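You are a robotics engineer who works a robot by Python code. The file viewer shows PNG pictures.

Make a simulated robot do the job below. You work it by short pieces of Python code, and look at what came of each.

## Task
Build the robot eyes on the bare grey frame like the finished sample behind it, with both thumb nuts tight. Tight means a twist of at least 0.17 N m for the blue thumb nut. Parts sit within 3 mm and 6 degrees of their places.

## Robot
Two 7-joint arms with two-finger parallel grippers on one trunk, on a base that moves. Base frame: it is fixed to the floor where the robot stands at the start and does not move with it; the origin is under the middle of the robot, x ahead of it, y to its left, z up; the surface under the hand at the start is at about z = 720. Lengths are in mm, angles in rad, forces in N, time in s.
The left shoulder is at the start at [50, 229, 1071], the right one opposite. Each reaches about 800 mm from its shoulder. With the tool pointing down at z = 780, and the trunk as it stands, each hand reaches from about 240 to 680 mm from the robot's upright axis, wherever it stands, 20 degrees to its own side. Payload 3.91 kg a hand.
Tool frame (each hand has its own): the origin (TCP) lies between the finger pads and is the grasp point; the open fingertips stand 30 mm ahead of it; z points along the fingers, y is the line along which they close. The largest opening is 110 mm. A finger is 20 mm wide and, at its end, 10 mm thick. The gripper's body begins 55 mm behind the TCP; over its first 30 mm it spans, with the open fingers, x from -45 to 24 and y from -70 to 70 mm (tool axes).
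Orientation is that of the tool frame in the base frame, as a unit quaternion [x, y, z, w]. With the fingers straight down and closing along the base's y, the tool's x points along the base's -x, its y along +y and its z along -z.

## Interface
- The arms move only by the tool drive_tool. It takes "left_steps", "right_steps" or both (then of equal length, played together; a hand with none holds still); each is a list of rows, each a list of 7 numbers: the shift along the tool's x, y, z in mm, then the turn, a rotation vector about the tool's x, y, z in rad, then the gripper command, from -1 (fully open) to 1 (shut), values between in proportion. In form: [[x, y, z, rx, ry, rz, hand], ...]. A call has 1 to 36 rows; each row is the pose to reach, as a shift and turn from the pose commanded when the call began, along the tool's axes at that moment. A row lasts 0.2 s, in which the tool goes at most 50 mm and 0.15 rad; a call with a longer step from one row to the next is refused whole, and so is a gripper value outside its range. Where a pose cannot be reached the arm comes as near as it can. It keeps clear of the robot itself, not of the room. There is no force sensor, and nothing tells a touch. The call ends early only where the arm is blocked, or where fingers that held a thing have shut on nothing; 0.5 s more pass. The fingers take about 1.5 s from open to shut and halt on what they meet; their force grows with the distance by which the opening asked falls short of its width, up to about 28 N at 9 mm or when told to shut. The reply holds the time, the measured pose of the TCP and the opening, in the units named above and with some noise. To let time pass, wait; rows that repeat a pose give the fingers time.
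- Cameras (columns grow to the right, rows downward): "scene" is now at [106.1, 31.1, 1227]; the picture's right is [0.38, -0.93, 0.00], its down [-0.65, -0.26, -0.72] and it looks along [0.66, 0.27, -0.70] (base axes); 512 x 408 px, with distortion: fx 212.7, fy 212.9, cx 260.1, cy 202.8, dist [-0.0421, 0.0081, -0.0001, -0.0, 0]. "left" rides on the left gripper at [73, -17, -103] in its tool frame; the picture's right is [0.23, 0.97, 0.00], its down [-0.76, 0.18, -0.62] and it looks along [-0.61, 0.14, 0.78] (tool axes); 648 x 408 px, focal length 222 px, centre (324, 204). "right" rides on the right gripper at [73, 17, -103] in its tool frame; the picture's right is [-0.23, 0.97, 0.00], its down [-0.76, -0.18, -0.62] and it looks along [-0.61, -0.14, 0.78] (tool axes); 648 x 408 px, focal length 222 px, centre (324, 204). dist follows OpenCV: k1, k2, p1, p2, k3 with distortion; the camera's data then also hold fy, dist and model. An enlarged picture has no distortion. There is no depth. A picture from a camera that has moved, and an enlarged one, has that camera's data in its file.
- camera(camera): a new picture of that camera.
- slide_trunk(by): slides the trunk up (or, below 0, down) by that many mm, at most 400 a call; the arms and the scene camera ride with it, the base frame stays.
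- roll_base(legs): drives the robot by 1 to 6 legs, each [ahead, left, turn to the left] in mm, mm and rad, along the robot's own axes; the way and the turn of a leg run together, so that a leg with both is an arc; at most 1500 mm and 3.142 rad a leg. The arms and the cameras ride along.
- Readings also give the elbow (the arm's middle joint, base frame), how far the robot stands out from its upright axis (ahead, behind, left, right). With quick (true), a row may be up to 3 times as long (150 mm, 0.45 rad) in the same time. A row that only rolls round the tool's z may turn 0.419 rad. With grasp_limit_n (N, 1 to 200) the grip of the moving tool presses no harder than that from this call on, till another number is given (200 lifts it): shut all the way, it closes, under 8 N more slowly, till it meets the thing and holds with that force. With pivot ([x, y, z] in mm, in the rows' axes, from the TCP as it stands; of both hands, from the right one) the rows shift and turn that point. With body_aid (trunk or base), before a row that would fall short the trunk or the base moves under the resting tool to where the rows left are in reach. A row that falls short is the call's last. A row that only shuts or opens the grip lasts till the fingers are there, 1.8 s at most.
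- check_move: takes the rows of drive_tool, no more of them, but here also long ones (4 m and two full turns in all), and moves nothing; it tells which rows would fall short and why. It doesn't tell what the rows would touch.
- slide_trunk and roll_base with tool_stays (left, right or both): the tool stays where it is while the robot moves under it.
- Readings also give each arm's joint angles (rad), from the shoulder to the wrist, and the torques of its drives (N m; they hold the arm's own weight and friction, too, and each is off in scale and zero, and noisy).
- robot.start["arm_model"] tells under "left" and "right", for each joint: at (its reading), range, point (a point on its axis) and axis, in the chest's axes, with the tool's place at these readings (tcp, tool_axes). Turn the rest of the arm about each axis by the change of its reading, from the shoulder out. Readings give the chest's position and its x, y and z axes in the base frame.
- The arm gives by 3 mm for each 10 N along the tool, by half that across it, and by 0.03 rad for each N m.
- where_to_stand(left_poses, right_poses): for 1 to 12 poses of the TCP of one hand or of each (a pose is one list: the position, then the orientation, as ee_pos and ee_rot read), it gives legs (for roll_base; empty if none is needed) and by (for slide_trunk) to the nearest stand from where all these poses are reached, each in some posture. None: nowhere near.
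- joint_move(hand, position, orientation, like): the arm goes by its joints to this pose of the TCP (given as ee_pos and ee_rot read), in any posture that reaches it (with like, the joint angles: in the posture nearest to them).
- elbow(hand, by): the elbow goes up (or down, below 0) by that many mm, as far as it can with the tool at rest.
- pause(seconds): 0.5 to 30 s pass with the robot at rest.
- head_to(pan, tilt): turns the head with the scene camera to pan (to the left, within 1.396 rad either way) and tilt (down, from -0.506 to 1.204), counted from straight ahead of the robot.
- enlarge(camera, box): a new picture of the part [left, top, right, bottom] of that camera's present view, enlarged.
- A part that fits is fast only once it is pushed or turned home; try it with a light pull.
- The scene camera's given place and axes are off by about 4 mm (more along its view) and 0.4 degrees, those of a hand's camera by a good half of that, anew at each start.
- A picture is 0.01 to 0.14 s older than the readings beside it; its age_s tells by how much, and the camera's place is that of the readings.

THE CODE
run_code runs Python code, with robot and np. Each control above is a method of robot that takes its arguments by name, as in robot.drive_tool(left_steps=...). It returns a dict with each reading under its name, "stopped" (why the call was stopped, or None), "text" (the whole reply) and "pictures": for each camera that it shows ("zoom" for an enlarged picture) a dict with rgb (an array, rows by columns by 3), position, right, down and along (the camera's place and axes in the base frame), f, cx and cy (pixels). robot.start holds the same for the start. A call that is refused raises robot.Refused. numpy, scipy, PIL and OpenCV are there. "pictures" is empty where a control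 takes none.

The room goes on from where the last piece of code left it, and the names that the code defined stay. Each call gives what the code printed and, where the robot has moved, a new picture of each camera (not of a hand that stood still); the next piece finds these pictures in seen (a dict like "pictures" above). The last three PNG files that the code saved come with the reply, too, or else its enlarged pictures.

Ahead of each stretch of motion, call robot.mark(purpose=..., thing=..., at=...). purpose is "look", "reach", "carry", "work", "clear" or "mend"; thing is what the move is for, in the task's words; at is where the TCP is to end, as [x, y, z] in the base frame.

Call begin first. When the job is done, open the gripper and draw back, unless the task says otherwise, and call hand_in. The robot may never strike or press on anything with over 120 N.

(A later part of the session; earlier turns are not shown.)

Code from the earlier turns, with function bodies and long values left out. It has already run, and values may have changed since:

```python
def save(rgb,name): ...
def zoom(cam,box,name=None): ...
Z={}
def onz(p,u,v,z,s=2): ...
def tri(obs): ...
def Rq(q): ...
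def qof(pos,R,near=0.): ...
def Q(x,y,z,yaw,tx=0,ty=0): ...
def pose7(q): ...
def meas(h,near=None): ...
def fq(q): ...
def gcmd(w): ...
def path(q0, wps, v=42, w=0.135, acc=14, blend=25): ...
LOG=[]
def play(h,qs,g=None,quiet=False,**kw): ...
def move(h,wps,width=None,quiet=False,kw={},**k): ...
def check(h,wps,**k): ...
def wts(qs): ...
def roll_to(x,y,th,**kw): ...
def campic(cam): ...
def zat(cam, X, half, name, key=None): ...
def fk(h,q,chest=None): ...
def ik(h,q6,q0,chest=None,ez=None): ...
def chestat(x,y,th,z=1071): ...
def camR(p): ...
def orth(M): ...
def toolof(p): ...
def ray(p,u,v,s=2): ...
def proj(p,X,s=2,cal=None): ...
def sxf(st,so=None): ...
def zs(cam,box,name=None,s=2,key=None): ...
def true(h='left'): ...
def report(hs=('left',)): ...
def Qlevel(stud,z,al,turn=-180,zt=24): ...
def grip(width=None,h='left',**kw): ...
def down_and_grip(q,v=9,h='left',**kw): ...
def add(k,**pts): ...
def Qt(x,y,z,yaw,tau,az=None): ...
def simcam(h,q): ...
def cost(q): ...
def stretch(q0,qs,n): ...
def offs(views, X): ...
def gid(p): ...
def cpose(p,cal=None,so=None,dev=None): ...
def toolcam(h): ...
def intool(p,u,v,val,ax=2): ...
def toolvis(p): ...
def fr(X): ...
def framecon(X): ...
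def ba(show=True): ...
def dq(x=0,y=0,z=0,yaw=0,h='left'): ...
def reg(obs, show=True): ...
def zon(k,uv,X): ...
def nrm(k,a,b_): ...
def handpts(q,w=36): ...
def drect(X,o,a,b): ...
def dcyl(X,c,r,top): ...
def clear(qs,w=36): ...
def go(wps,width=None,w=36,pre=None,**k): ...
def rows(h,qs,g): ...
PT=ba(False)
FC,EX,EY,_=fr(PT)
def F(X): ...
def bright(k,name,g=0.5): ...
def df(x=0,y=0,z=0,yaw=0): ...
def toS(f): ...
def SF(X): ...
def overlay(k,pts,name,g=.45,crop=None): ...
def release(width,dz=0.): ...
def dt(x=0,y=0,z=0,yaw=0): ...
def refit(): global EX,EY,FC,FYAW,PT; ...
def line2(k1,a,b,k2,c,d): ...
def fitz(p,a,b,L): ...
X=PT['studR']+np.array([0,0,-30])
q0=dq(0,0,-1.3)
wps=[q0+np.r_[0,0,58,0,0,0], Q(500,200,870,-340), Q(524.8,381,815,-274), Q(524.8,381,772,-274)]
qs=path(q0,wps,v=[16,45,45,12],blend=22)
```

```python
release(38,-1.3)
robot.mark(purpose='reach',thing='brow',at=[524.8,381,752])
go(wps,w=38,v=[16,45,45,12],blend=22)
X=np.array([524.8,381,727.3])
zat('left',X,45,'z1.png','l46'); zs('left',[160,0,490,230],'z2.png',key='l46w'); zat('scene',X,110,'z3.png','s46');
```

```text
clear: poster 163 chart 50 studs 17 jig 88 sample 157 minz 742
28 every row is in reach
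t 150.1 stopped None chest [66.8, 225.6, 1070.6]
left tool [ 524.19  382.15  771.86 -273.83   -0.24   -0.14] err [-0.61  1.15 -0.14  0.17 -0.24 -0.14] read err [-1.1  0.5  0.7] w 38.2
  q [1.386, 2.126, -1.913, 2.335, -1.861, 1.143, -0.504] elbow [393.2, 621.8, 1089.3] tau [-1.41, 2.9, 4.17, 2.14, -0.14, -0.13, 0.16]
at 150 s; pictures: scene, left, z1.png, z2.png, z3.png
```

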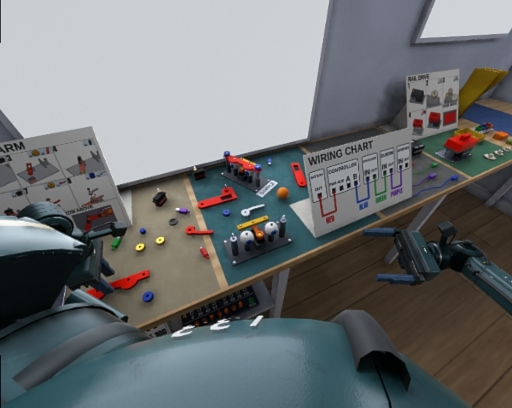

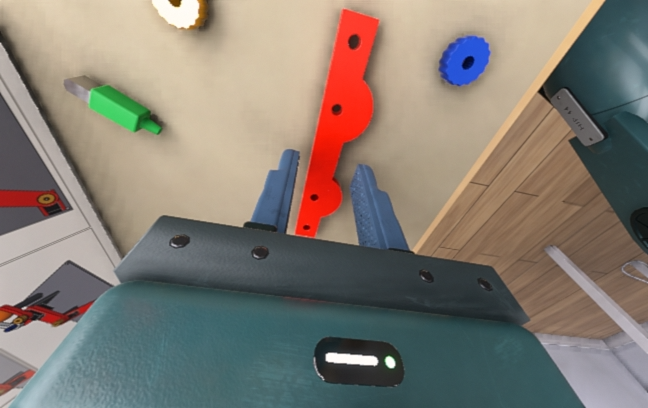

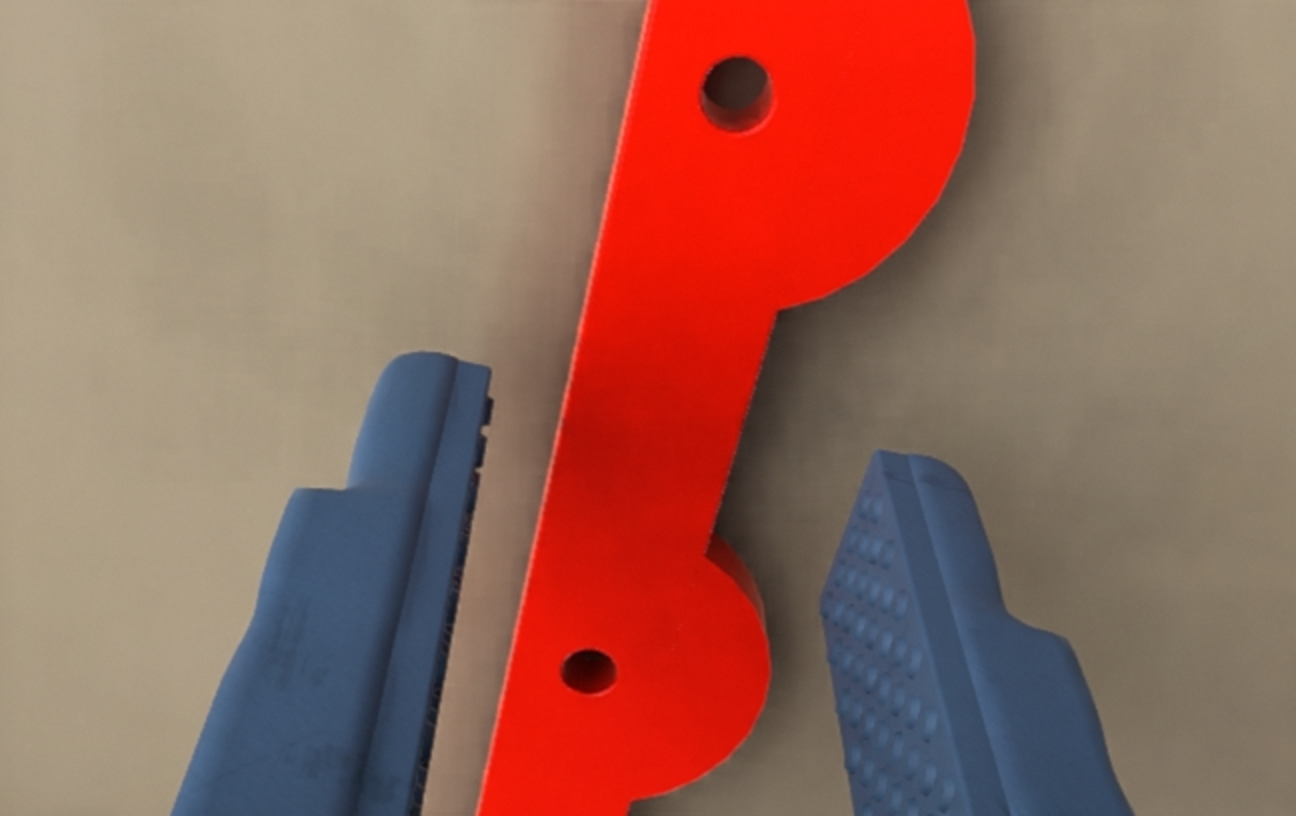

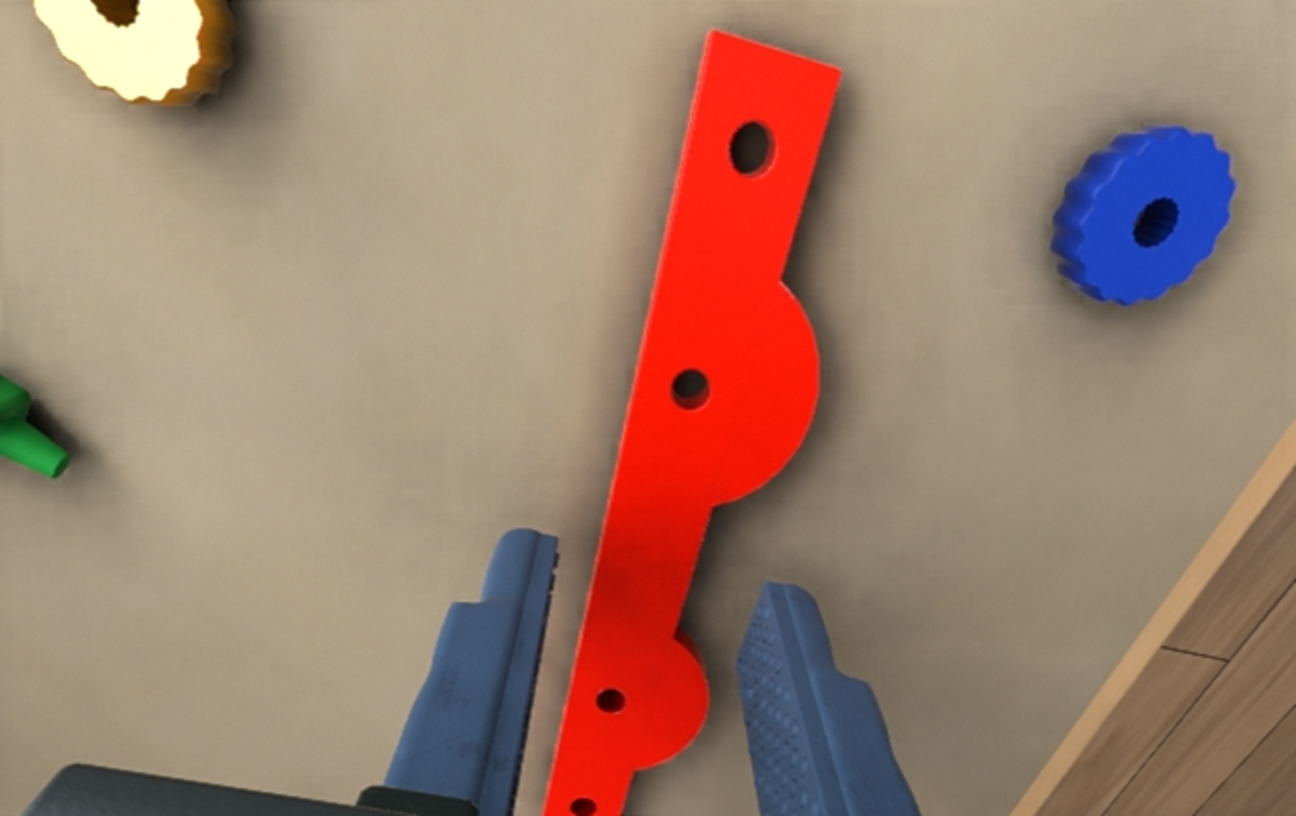

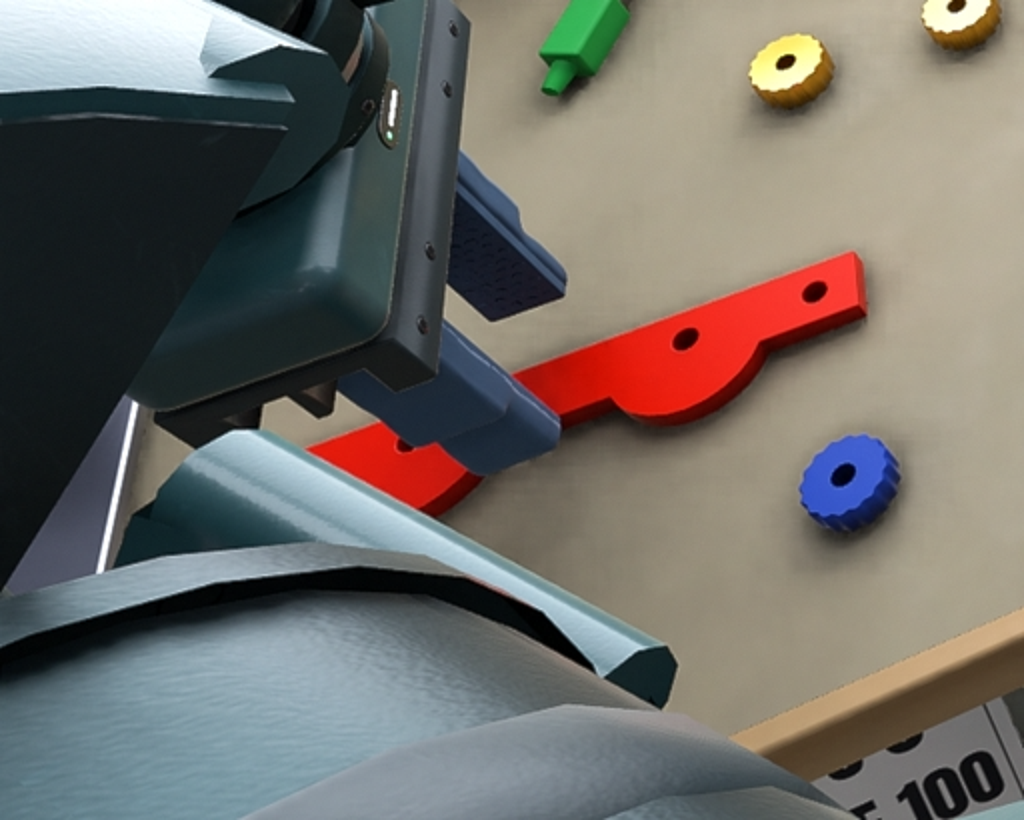

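```python
p=Z['l46w']; pz=Z['l46']
H=[(752,149.5),(690.5,389),(610.5,701),(583,807)]
zt=fitz(p,H[0],H[3],144); print(zt, fitz(p,H[0],H[2],108), fitz(pz,(737,94.5),(589,672),72))
for uv in H+[(712,507),(674,638),(712,30),(842,70)]: print(intool(p,*uv,zt))
for uv in [(737,94.5),(589,672),(777,311),(707,555),(651,0),(480,815)]: print(intool(pz,*uv,zt))
print('nutL in tool',intool(p,1156,222,zt-3), onz(p,1156,222,730.2))
print(tri([('l46w',1156,222),('s46',843,475)]),tri([('l46w',*H[0]),('s46',815,291.5)]))
zat('scene',(PT['S_nutN']+PT['S_nutF'])/2-[0,0,20],95,'z1.png','s46s'); zat('scene',np.r_[FC[:2],780],85,'z2.png','s46f');zat('right',np.r_[FC[:2],785],60,'z3.png','r46f');
```

```text
45.09682738969953 45.05016065383263 44.80711692007774
[71.71 -1.36 45.1 ]
[35.91 -1.35 45.1 ]
[-36.32  -1.3   45.1 ]
[-72.29  -1.36  45.1 ]
[15.32  8.65 45.1 ]
[-15.98   8.94  45.1 ]
[ 83.49 -11.11  45.1 ]
[83.57  8.48 45.1 ]
[35.8  -1.28 45.1 ]
[-36.34  -1.21  45.1 ]
[15.43  8.66 45.1 ]
[-15.96   9.05  45.1 ]
[ 42.15 -11.34  45.1 ]
[-63.92 -10.9   45.1 ]
nutL in tool [77.33 62.87 42.1 ] [456.57 309.02 730.2 ]
(array([456.03, 308.84, 729.13]), array([0.2, 0.2])) (array([520.85, 309.97, 725.85]), array([0.39, 0.39]))
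at 150 s; pictures: z1.png, z2.png, z3.png
```

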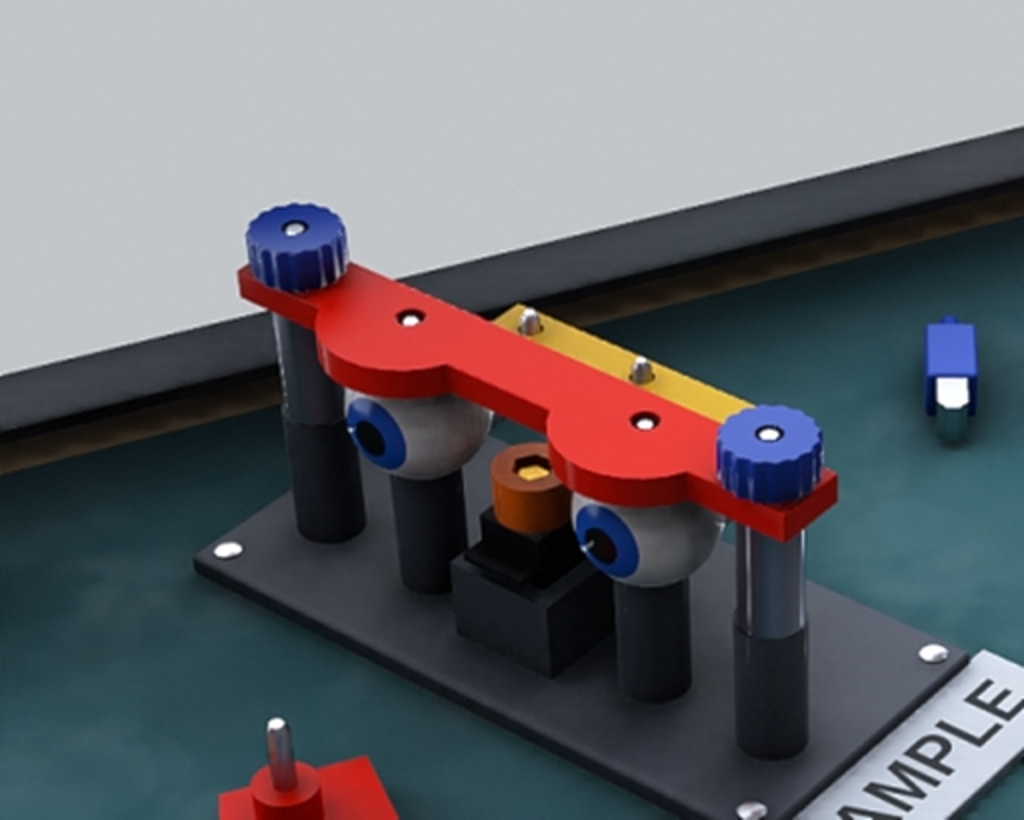

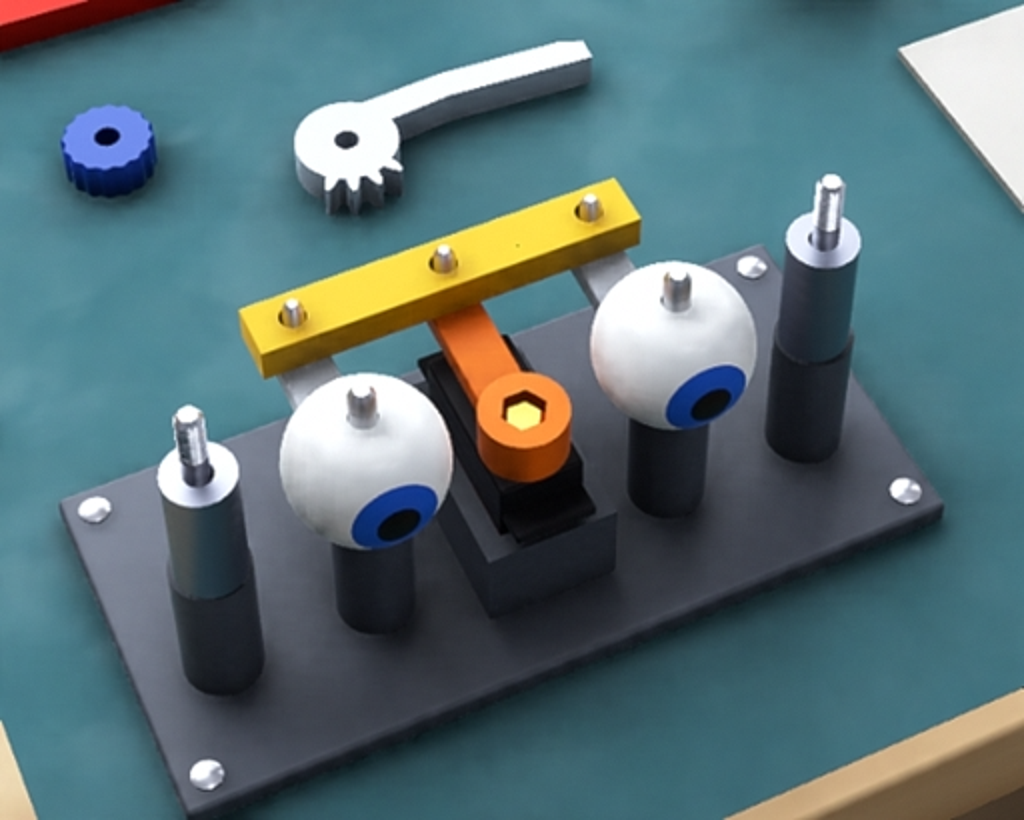

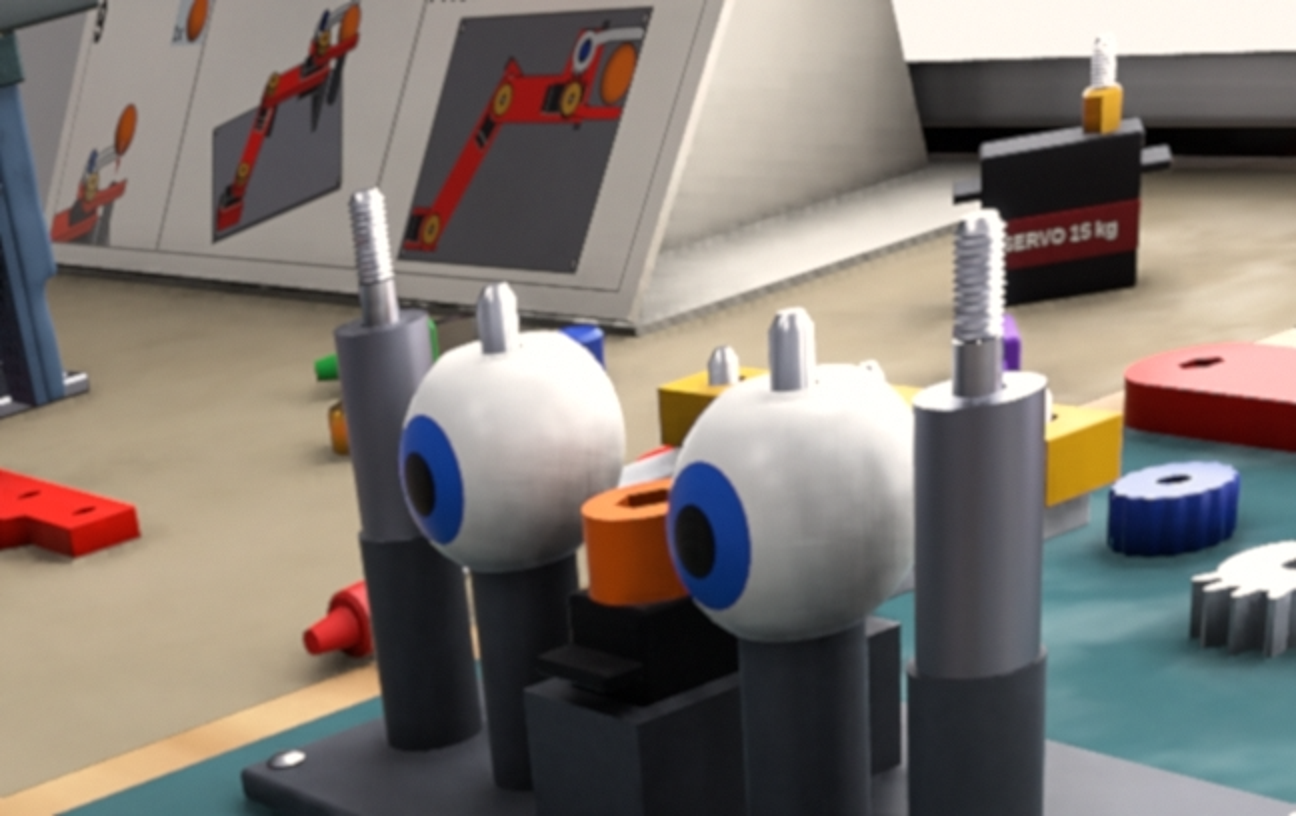

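```python
PT['nutL']=np.array([456.2,308.8,730.0])
down_and_grip(dt(-0.2,-1.0,-21.0),v=8)
zs('left',[160,0,490,260],'z1.png',key='l47w'); zat('right',[524.8,381,735],45,'z2.png','r47');
```

```text
t 151.9 stopped None chest [66.5, 225.5, 1070.5]
left tool [ 523.24  380.22  749.65 -273.94   -0.32   -0.14] err [-2.57 -0.91 -1.35  0.06 -0.32 -0.14] read err [-0.11 -0.93 -0.6 ] w 18.9
  q [1.372, 2.072, -1.986, 2.3, -1.918, 1.072, -0.463] elbow [407.5, 615.6, 1090.8] tau [-0.55, 2.82, 3.83, 1.58, -0.17, -0.22, 0.09]
at 152 s; pictures: scene, left, z1.png, z2.png
```

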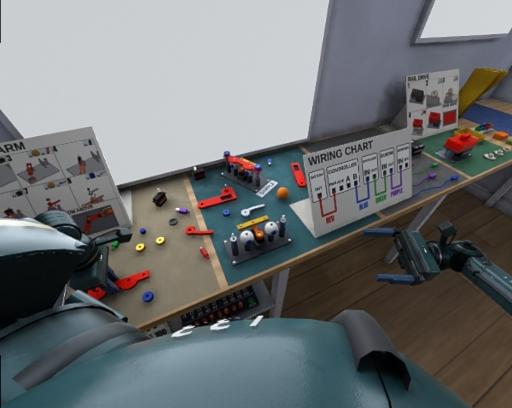

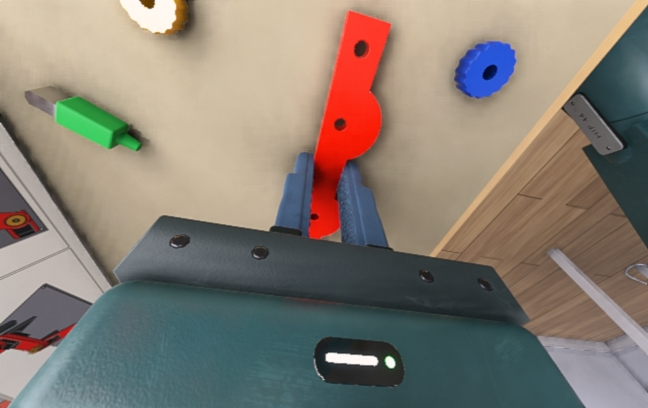

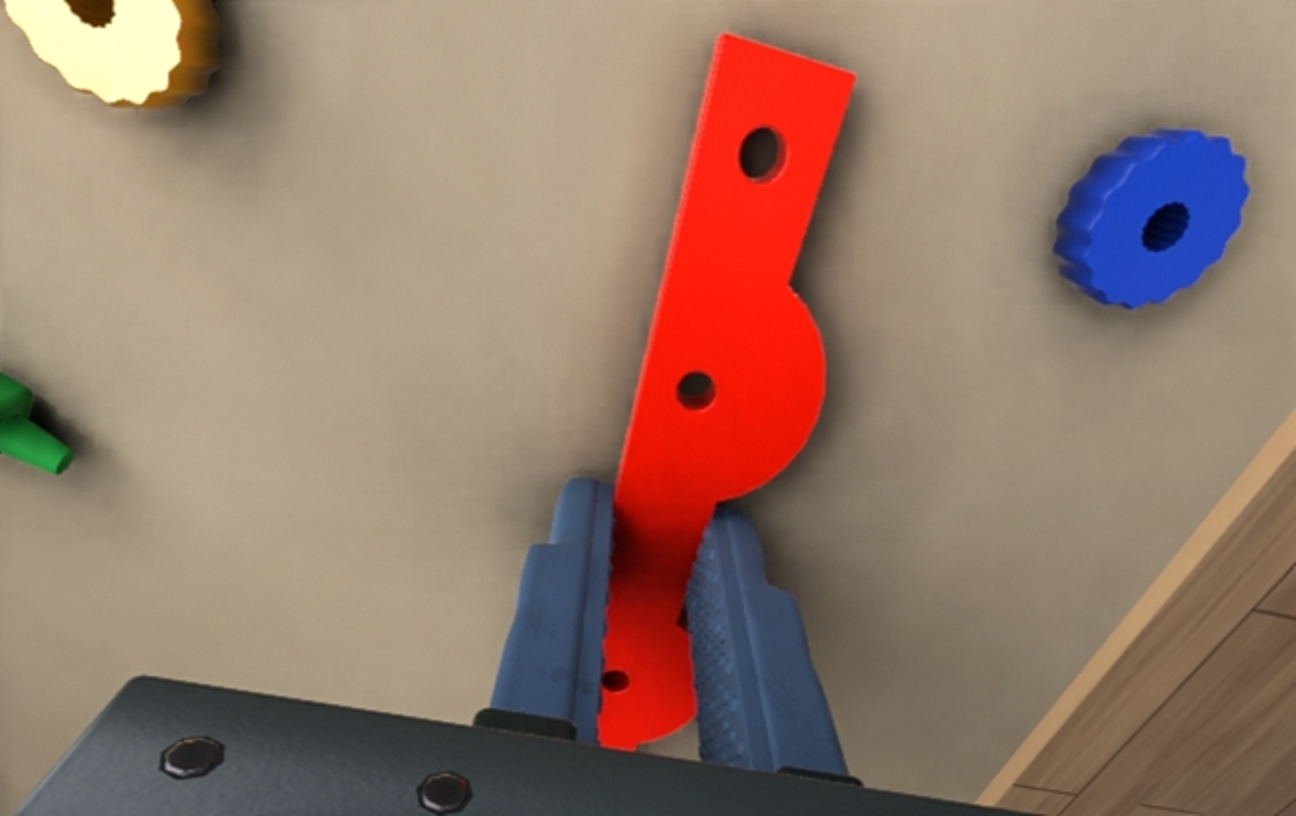

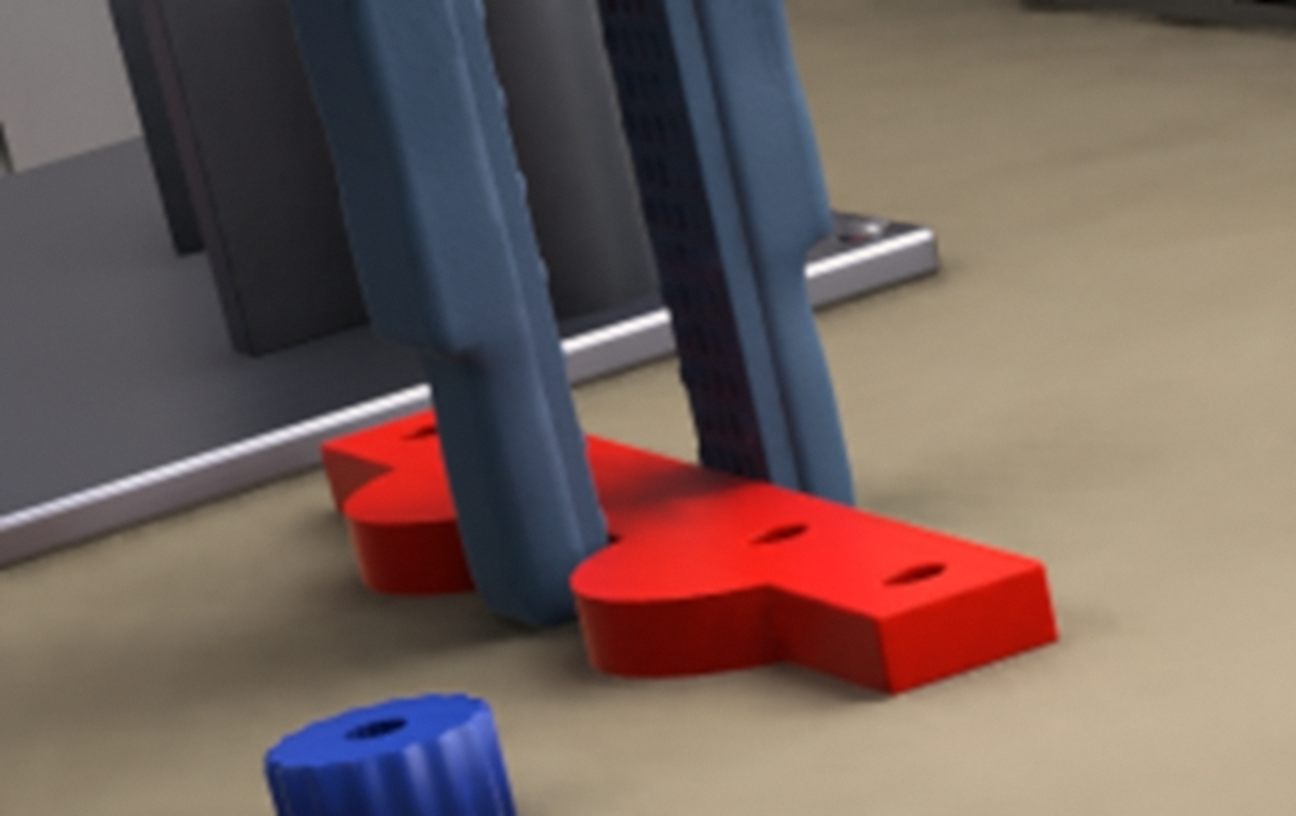

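```python
p=Z['l47w']
H=[(762.5,155),(696,391),(615,681)]
zt=fitz(p,H[0],H[2],108); print(zt, fitz(p,H[0],H[1],36))
for uv in H: print(intool(p,*uv,zt))
print('nutL',intool(p,1166,226.5,zt-3), onz(p,1166,226.5,730.2))
# previous errors at frame centre with yaw -273
for h,c,r in LOG[-60:]:
    if h=='left' and abs(np.degrees(c[3])+273)<8: print(r['t'],fq(c), np.round(np.array(r['left_ee_pos'])-c[:3],1) if 'left_ee_pos' in r else list(r))
```

```text
22.645080756958563 22.9857092309687
[70.27  0.04 22.65]
[34.37 -0.12 22.65]
[-37.73  -0.27  22.65]
nutL [75.81 62.9  19.65] [455.31 308.81 730.2 ]
82.6 [ 476.46  214.11  790.   -274.03    0.      0.  ] [0.4 1.  1. ]
84.6 [ 476.99  214.08  757.   -274.03    0.      0.  ] [1.3 1.2 0.9]
108.1 [ 464.49   39.25  842.   -273.63    0.      0.  ] [ 0.6 -0.3  1.7]
109.4 [ 464.4    39.7   832.17 -273.63    0.      0.  ] [2.7 1.1 0.6]
111.3 [ 464.41   39.8   796.57 -273.38    0.      0.  ] [ 1.1 -0.1  3.3]
111.9 [ 464.41   39.8   797.57 -273.93    0.      0.  ] [1.1 1.  0.8]
123.2 [ 504.55    1.91  818.   -272.85    0.      0.  ] [1.5 0.1 2.7]
124.4 [ 504.71    2.1   807.5  -272.85    0.      0.  ] [0.4 1.5 2. ]
125.5 [ 504.71    2.1   798.   -272.85    0.      0.  ] [1.5 0.6 3.4]
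126.2 [ 504.71    2.1   798.   -272.85    0.      0.  ] [2.4 0.6 1.1]
150.1 [ 524.8  381.   772.  -274.     0.     0. ] [-1.1  0.5  0.7]
151.9 [ 525.81  381.13  751.   -274.      0.      0.  ] [-0.1 -0.9 -0.6]
at 152 s; pictures: none, as the robot has not moved
```

```python
robot.mark(purpose='carry',thing='brow',at=[462.1,3.2,824])
yw=-273.2
go([dq(0,0,30),Q(500,240,874,-273.6),Q(462.0,3.3,874,yw),Q(462.0,3.3,846.5,yw)],w=19,v=[15,38,38,6],blend=16,acc=10)
zs('left',[160,0,490,260],'z1.png',key='l48w'); zat('right',np.r_[FC[:2],808],55,'z2.png','r48'); zat('scene',np.r_[FC[:2],800],85,'z3.png','s48');
```

```text
clear: poster 156 chart 73 studs 27 jig 83 sample 187 minz 729
18 every row is in reach
t 155.9 stopped None chest [66.8, 225.6, 1071.0]
left tool [ 462.      5.03  849.11 -273.41   -0.26    0.16] err [ 0.    1.73  2.61 -0.21 -0.26  0.16] read err [0.7 2.3 1.4] w 18.9
  q [1.52, 0.778, -1.616, 1.932, -1.632, 1.504, 0.407] elbow [578.8, 282.7, 1058.5] tau [11.23, 0.98, 5.9, 1.45, 0.0, -0.17, 0.06]
at 156 s; pictures: scene, left, z1.png, z2.png, z3.png
```

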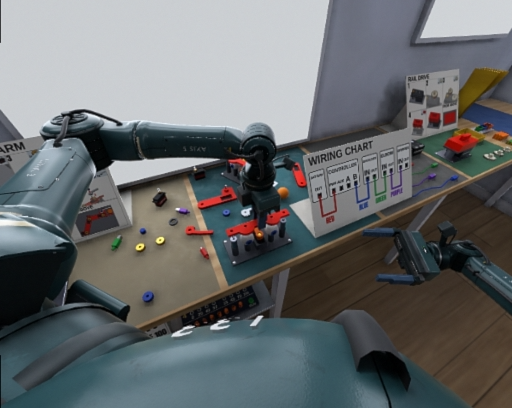

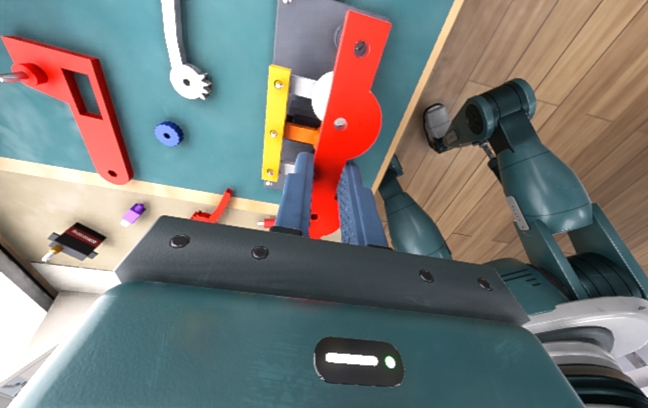

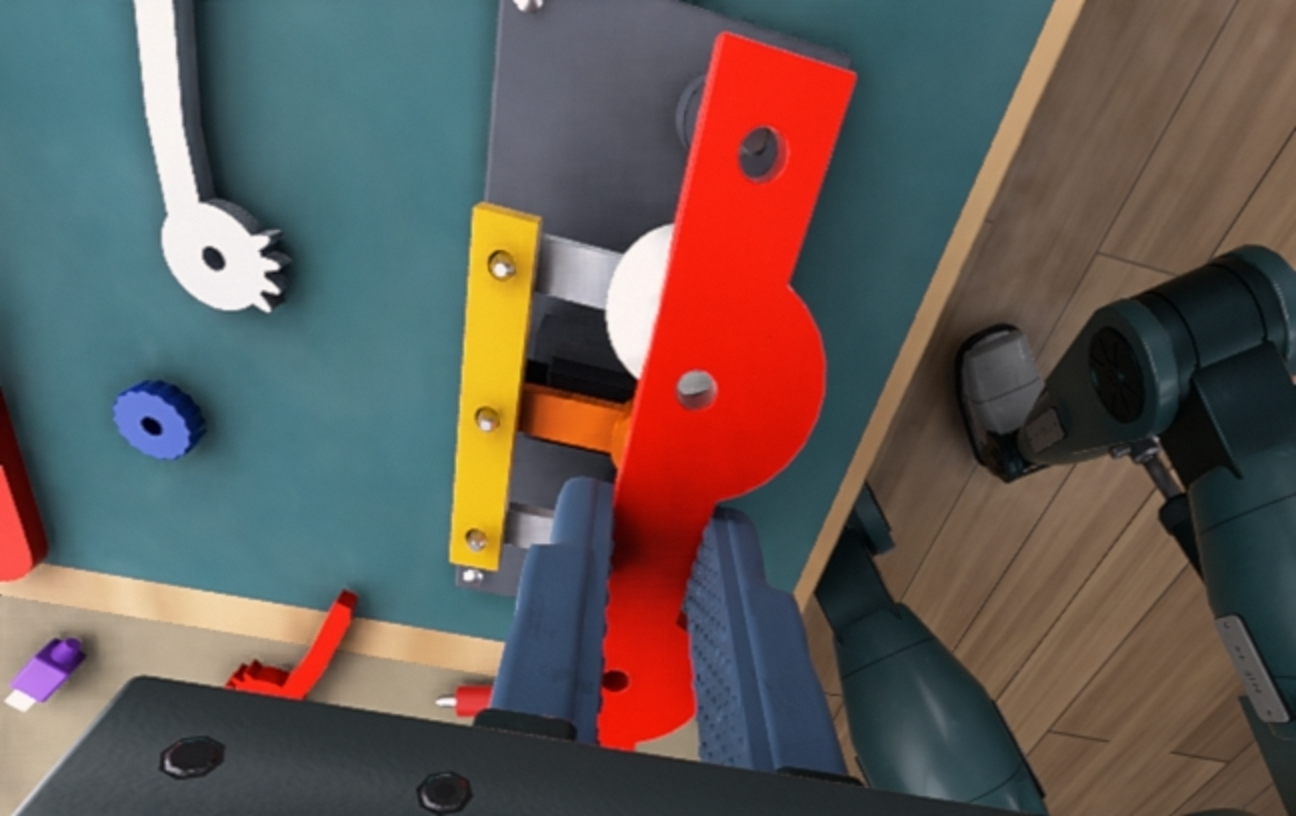

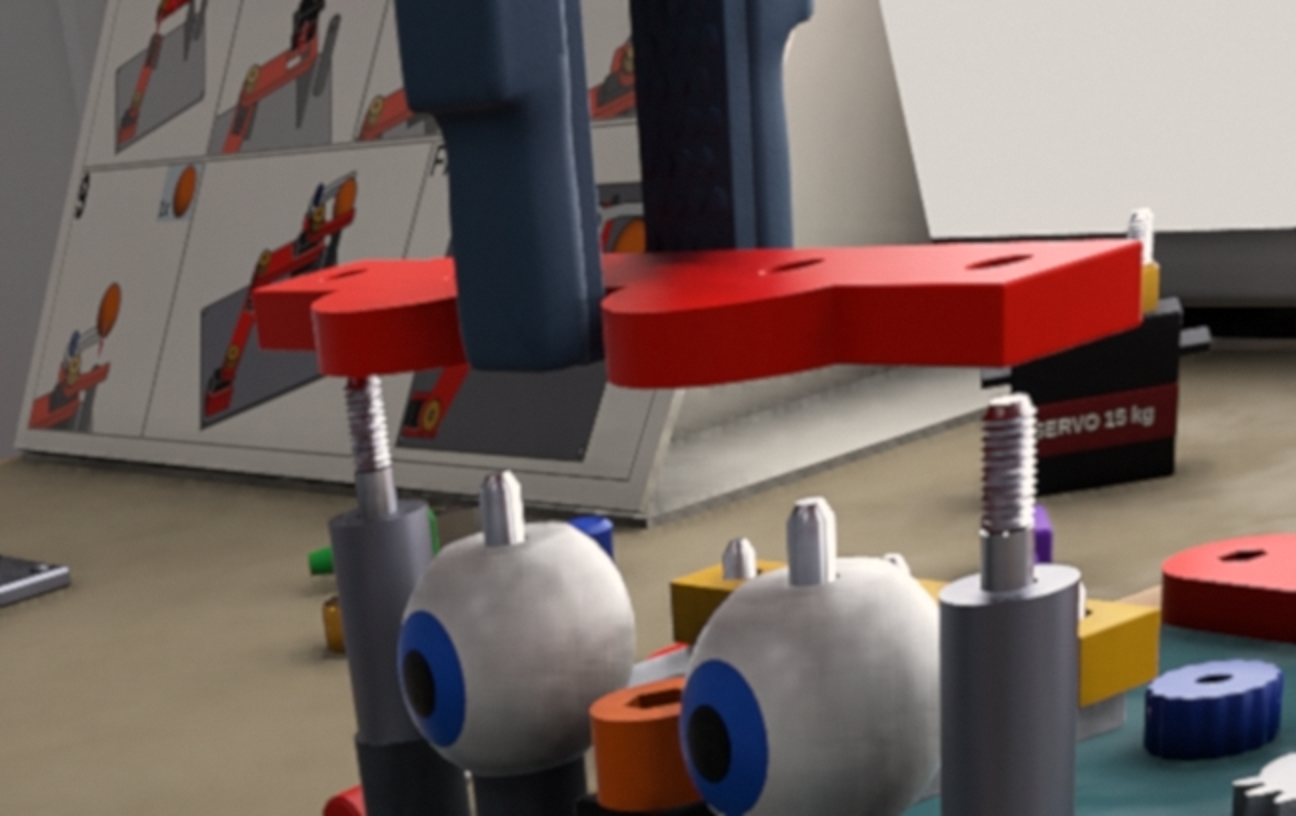

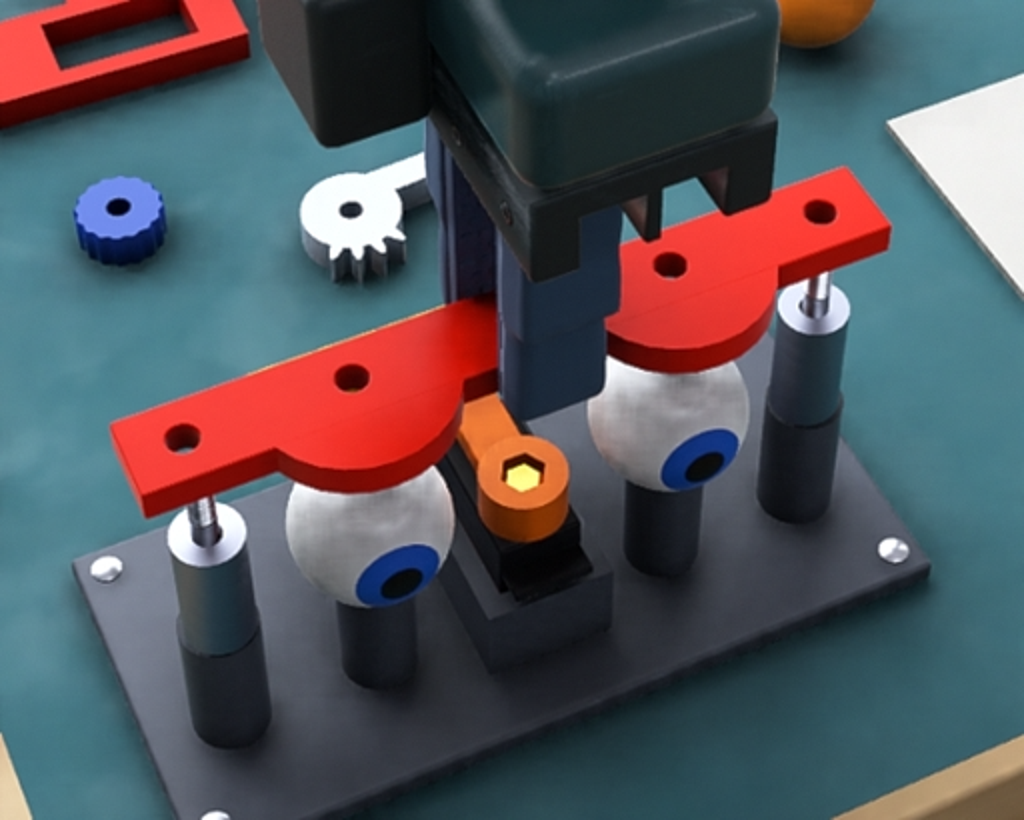

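```python
xr=offs([('r48',(999,261),(1010,400)),('s48',(820.5,212),(817,292))],PT['studR'])
xl=offs([('r48',(347,274),(372,470)),('s48',(182,438),(203,520))],PT['studL'])
reg({'r48':{'studR':(1010,397),'pinR':(811,499),'pinL':(501,472),'nutR':(1214,678.5)}})
reg({'s48':{'scrFL':(106,568),'scrNR':(893,549),'wgear':(351,210),'nutR':(119,206.5)}})
for a,b in [((999,261),(820.5,212)),((797,265),(670,265)),((347,274),(182,438))]:
    X,e=tri([('r48',*a),('s48',*b)]); print(F(X),e)
print(F(PT['studR']),F(PT['pinR']),F(PT['pinL']),F(PT['studL']))
zs('left',[322,24,400,73],'z1.png',key='l48'); bright('l48','z1.png',1.6)
zs('left',[302,98,380,147],'z2.png',key='l48b');
```

```text
r48 az 44.8 off(left+) 1.25 z part 824.83 z target 811.34
s48 az -37.9 off(left+) 1.21 z part 824.39 z target 798.71
offset [-0.13  1.63] res [-0.  0.]
r48 az 56.8 off(left+) -0.11 z part 824.64 z target 798.49
s48 az -16.5 off(left+) 1.70 z part 825.03 z target 797.62
offset [1.09 1.45] res [0. 0.]
reg ['r48'] [ 0.27 -0.75  0.39  0.2  -0.67 -0.  ] res [ 0.2 -0.   0.6  0.1 -0.9  0.2  0.1 -0.4]
reg ['s48'] [-0.07  0.2   0.01  0.11 -0.01  0.12] res [ 0.6 -0.1  0.2  0.5 -0.3 -0.4 -0.4  0.2]
[ -0.31 -70.42 825.3 ] [0.04 0.04]
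[  0.16 -34.49 825.09] [0.09 0.09]
[  0.38  73.64 825.02] [0.09 0.09]
[  0.   -71.96 812.19] [  0.01 -35.99 800.15] [  0.02  35.98 800.14] [ -0.    71.96 812.19]
at 156 s; pictures: z1.png, z2.png
```

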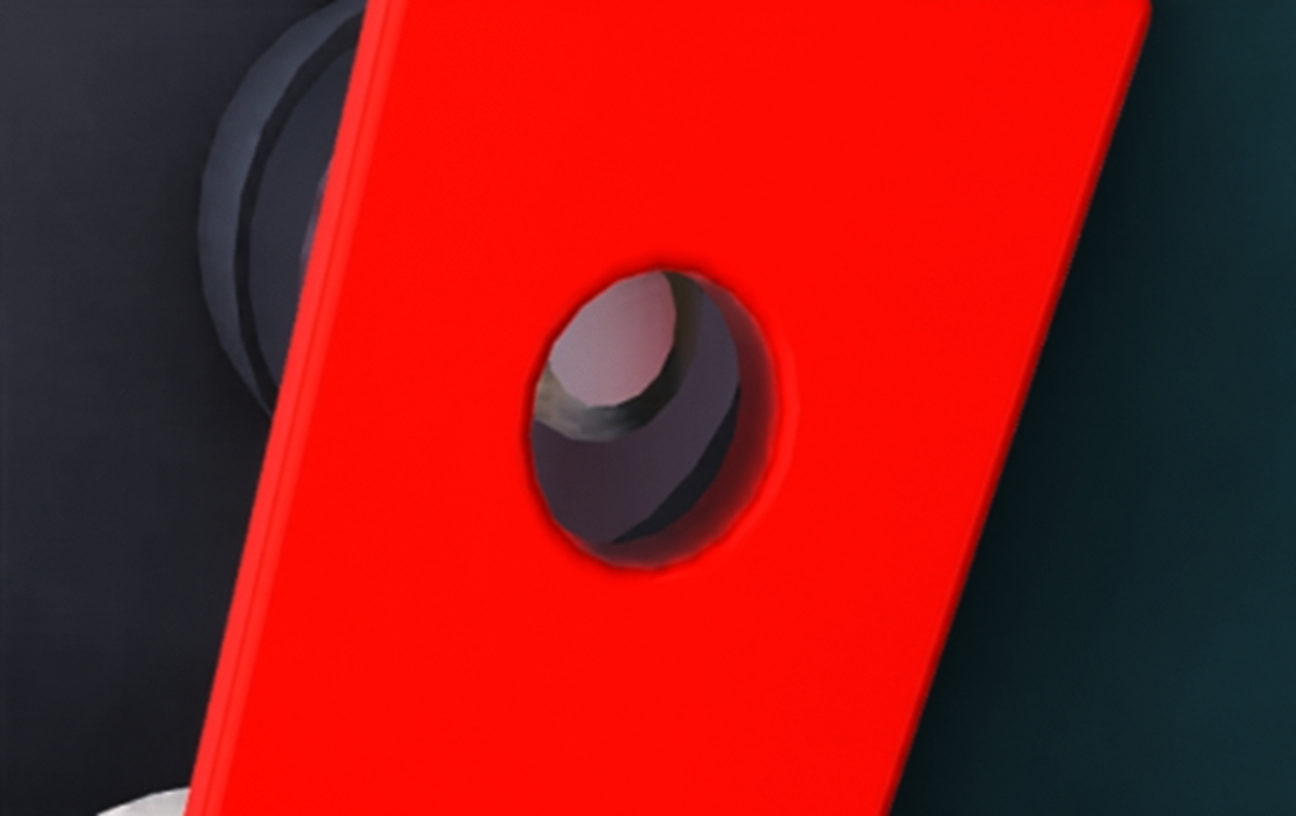

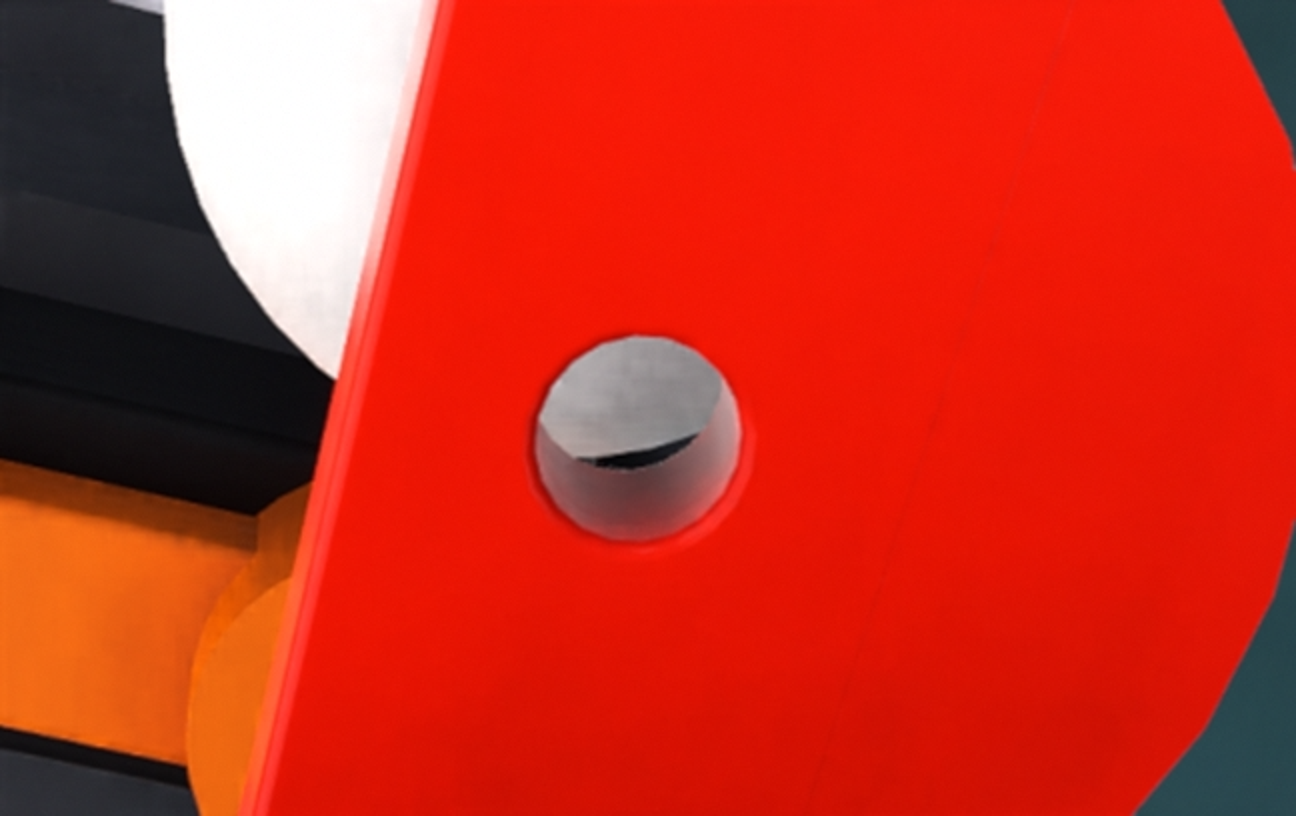

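```python
move('left',[df(-0.1,-1.25,-1,0.35),df(-0.1,-1.25,-8.5,0.35)],v=[2,3],acc=3,blend=0.5)
zs('left',[160,0,490,260],'z1.png',key='l49w'); zat('right',np.r_[FC[:2],808],55,'z2.png','r49'); zat('scene',np.r_[FC[:2],800],85,'z3.png','s49');
```

```text
t 157.2 stopped None chest [66.8, 225.6, 1071.0]
left tool [ 462.56    2.72  838.91 -272.94   -0.26    0.18] err [ 0.74  0.66  0.91 -0.09 -0.26  0.18] read err [1.07 1.04 1.  ] w 18.9
  q [1.503, 0.77, -1.623, 1.922, -1.651, 1.491, 0.414] elbow [580.6, 278.4, 1053.5] tau [10.89, 1.11, 6.08, 1.44, -0.05, -0.28, 0.18]
at 157 s; pictures: scene, left, z1.png, z2.png, z3.png
```

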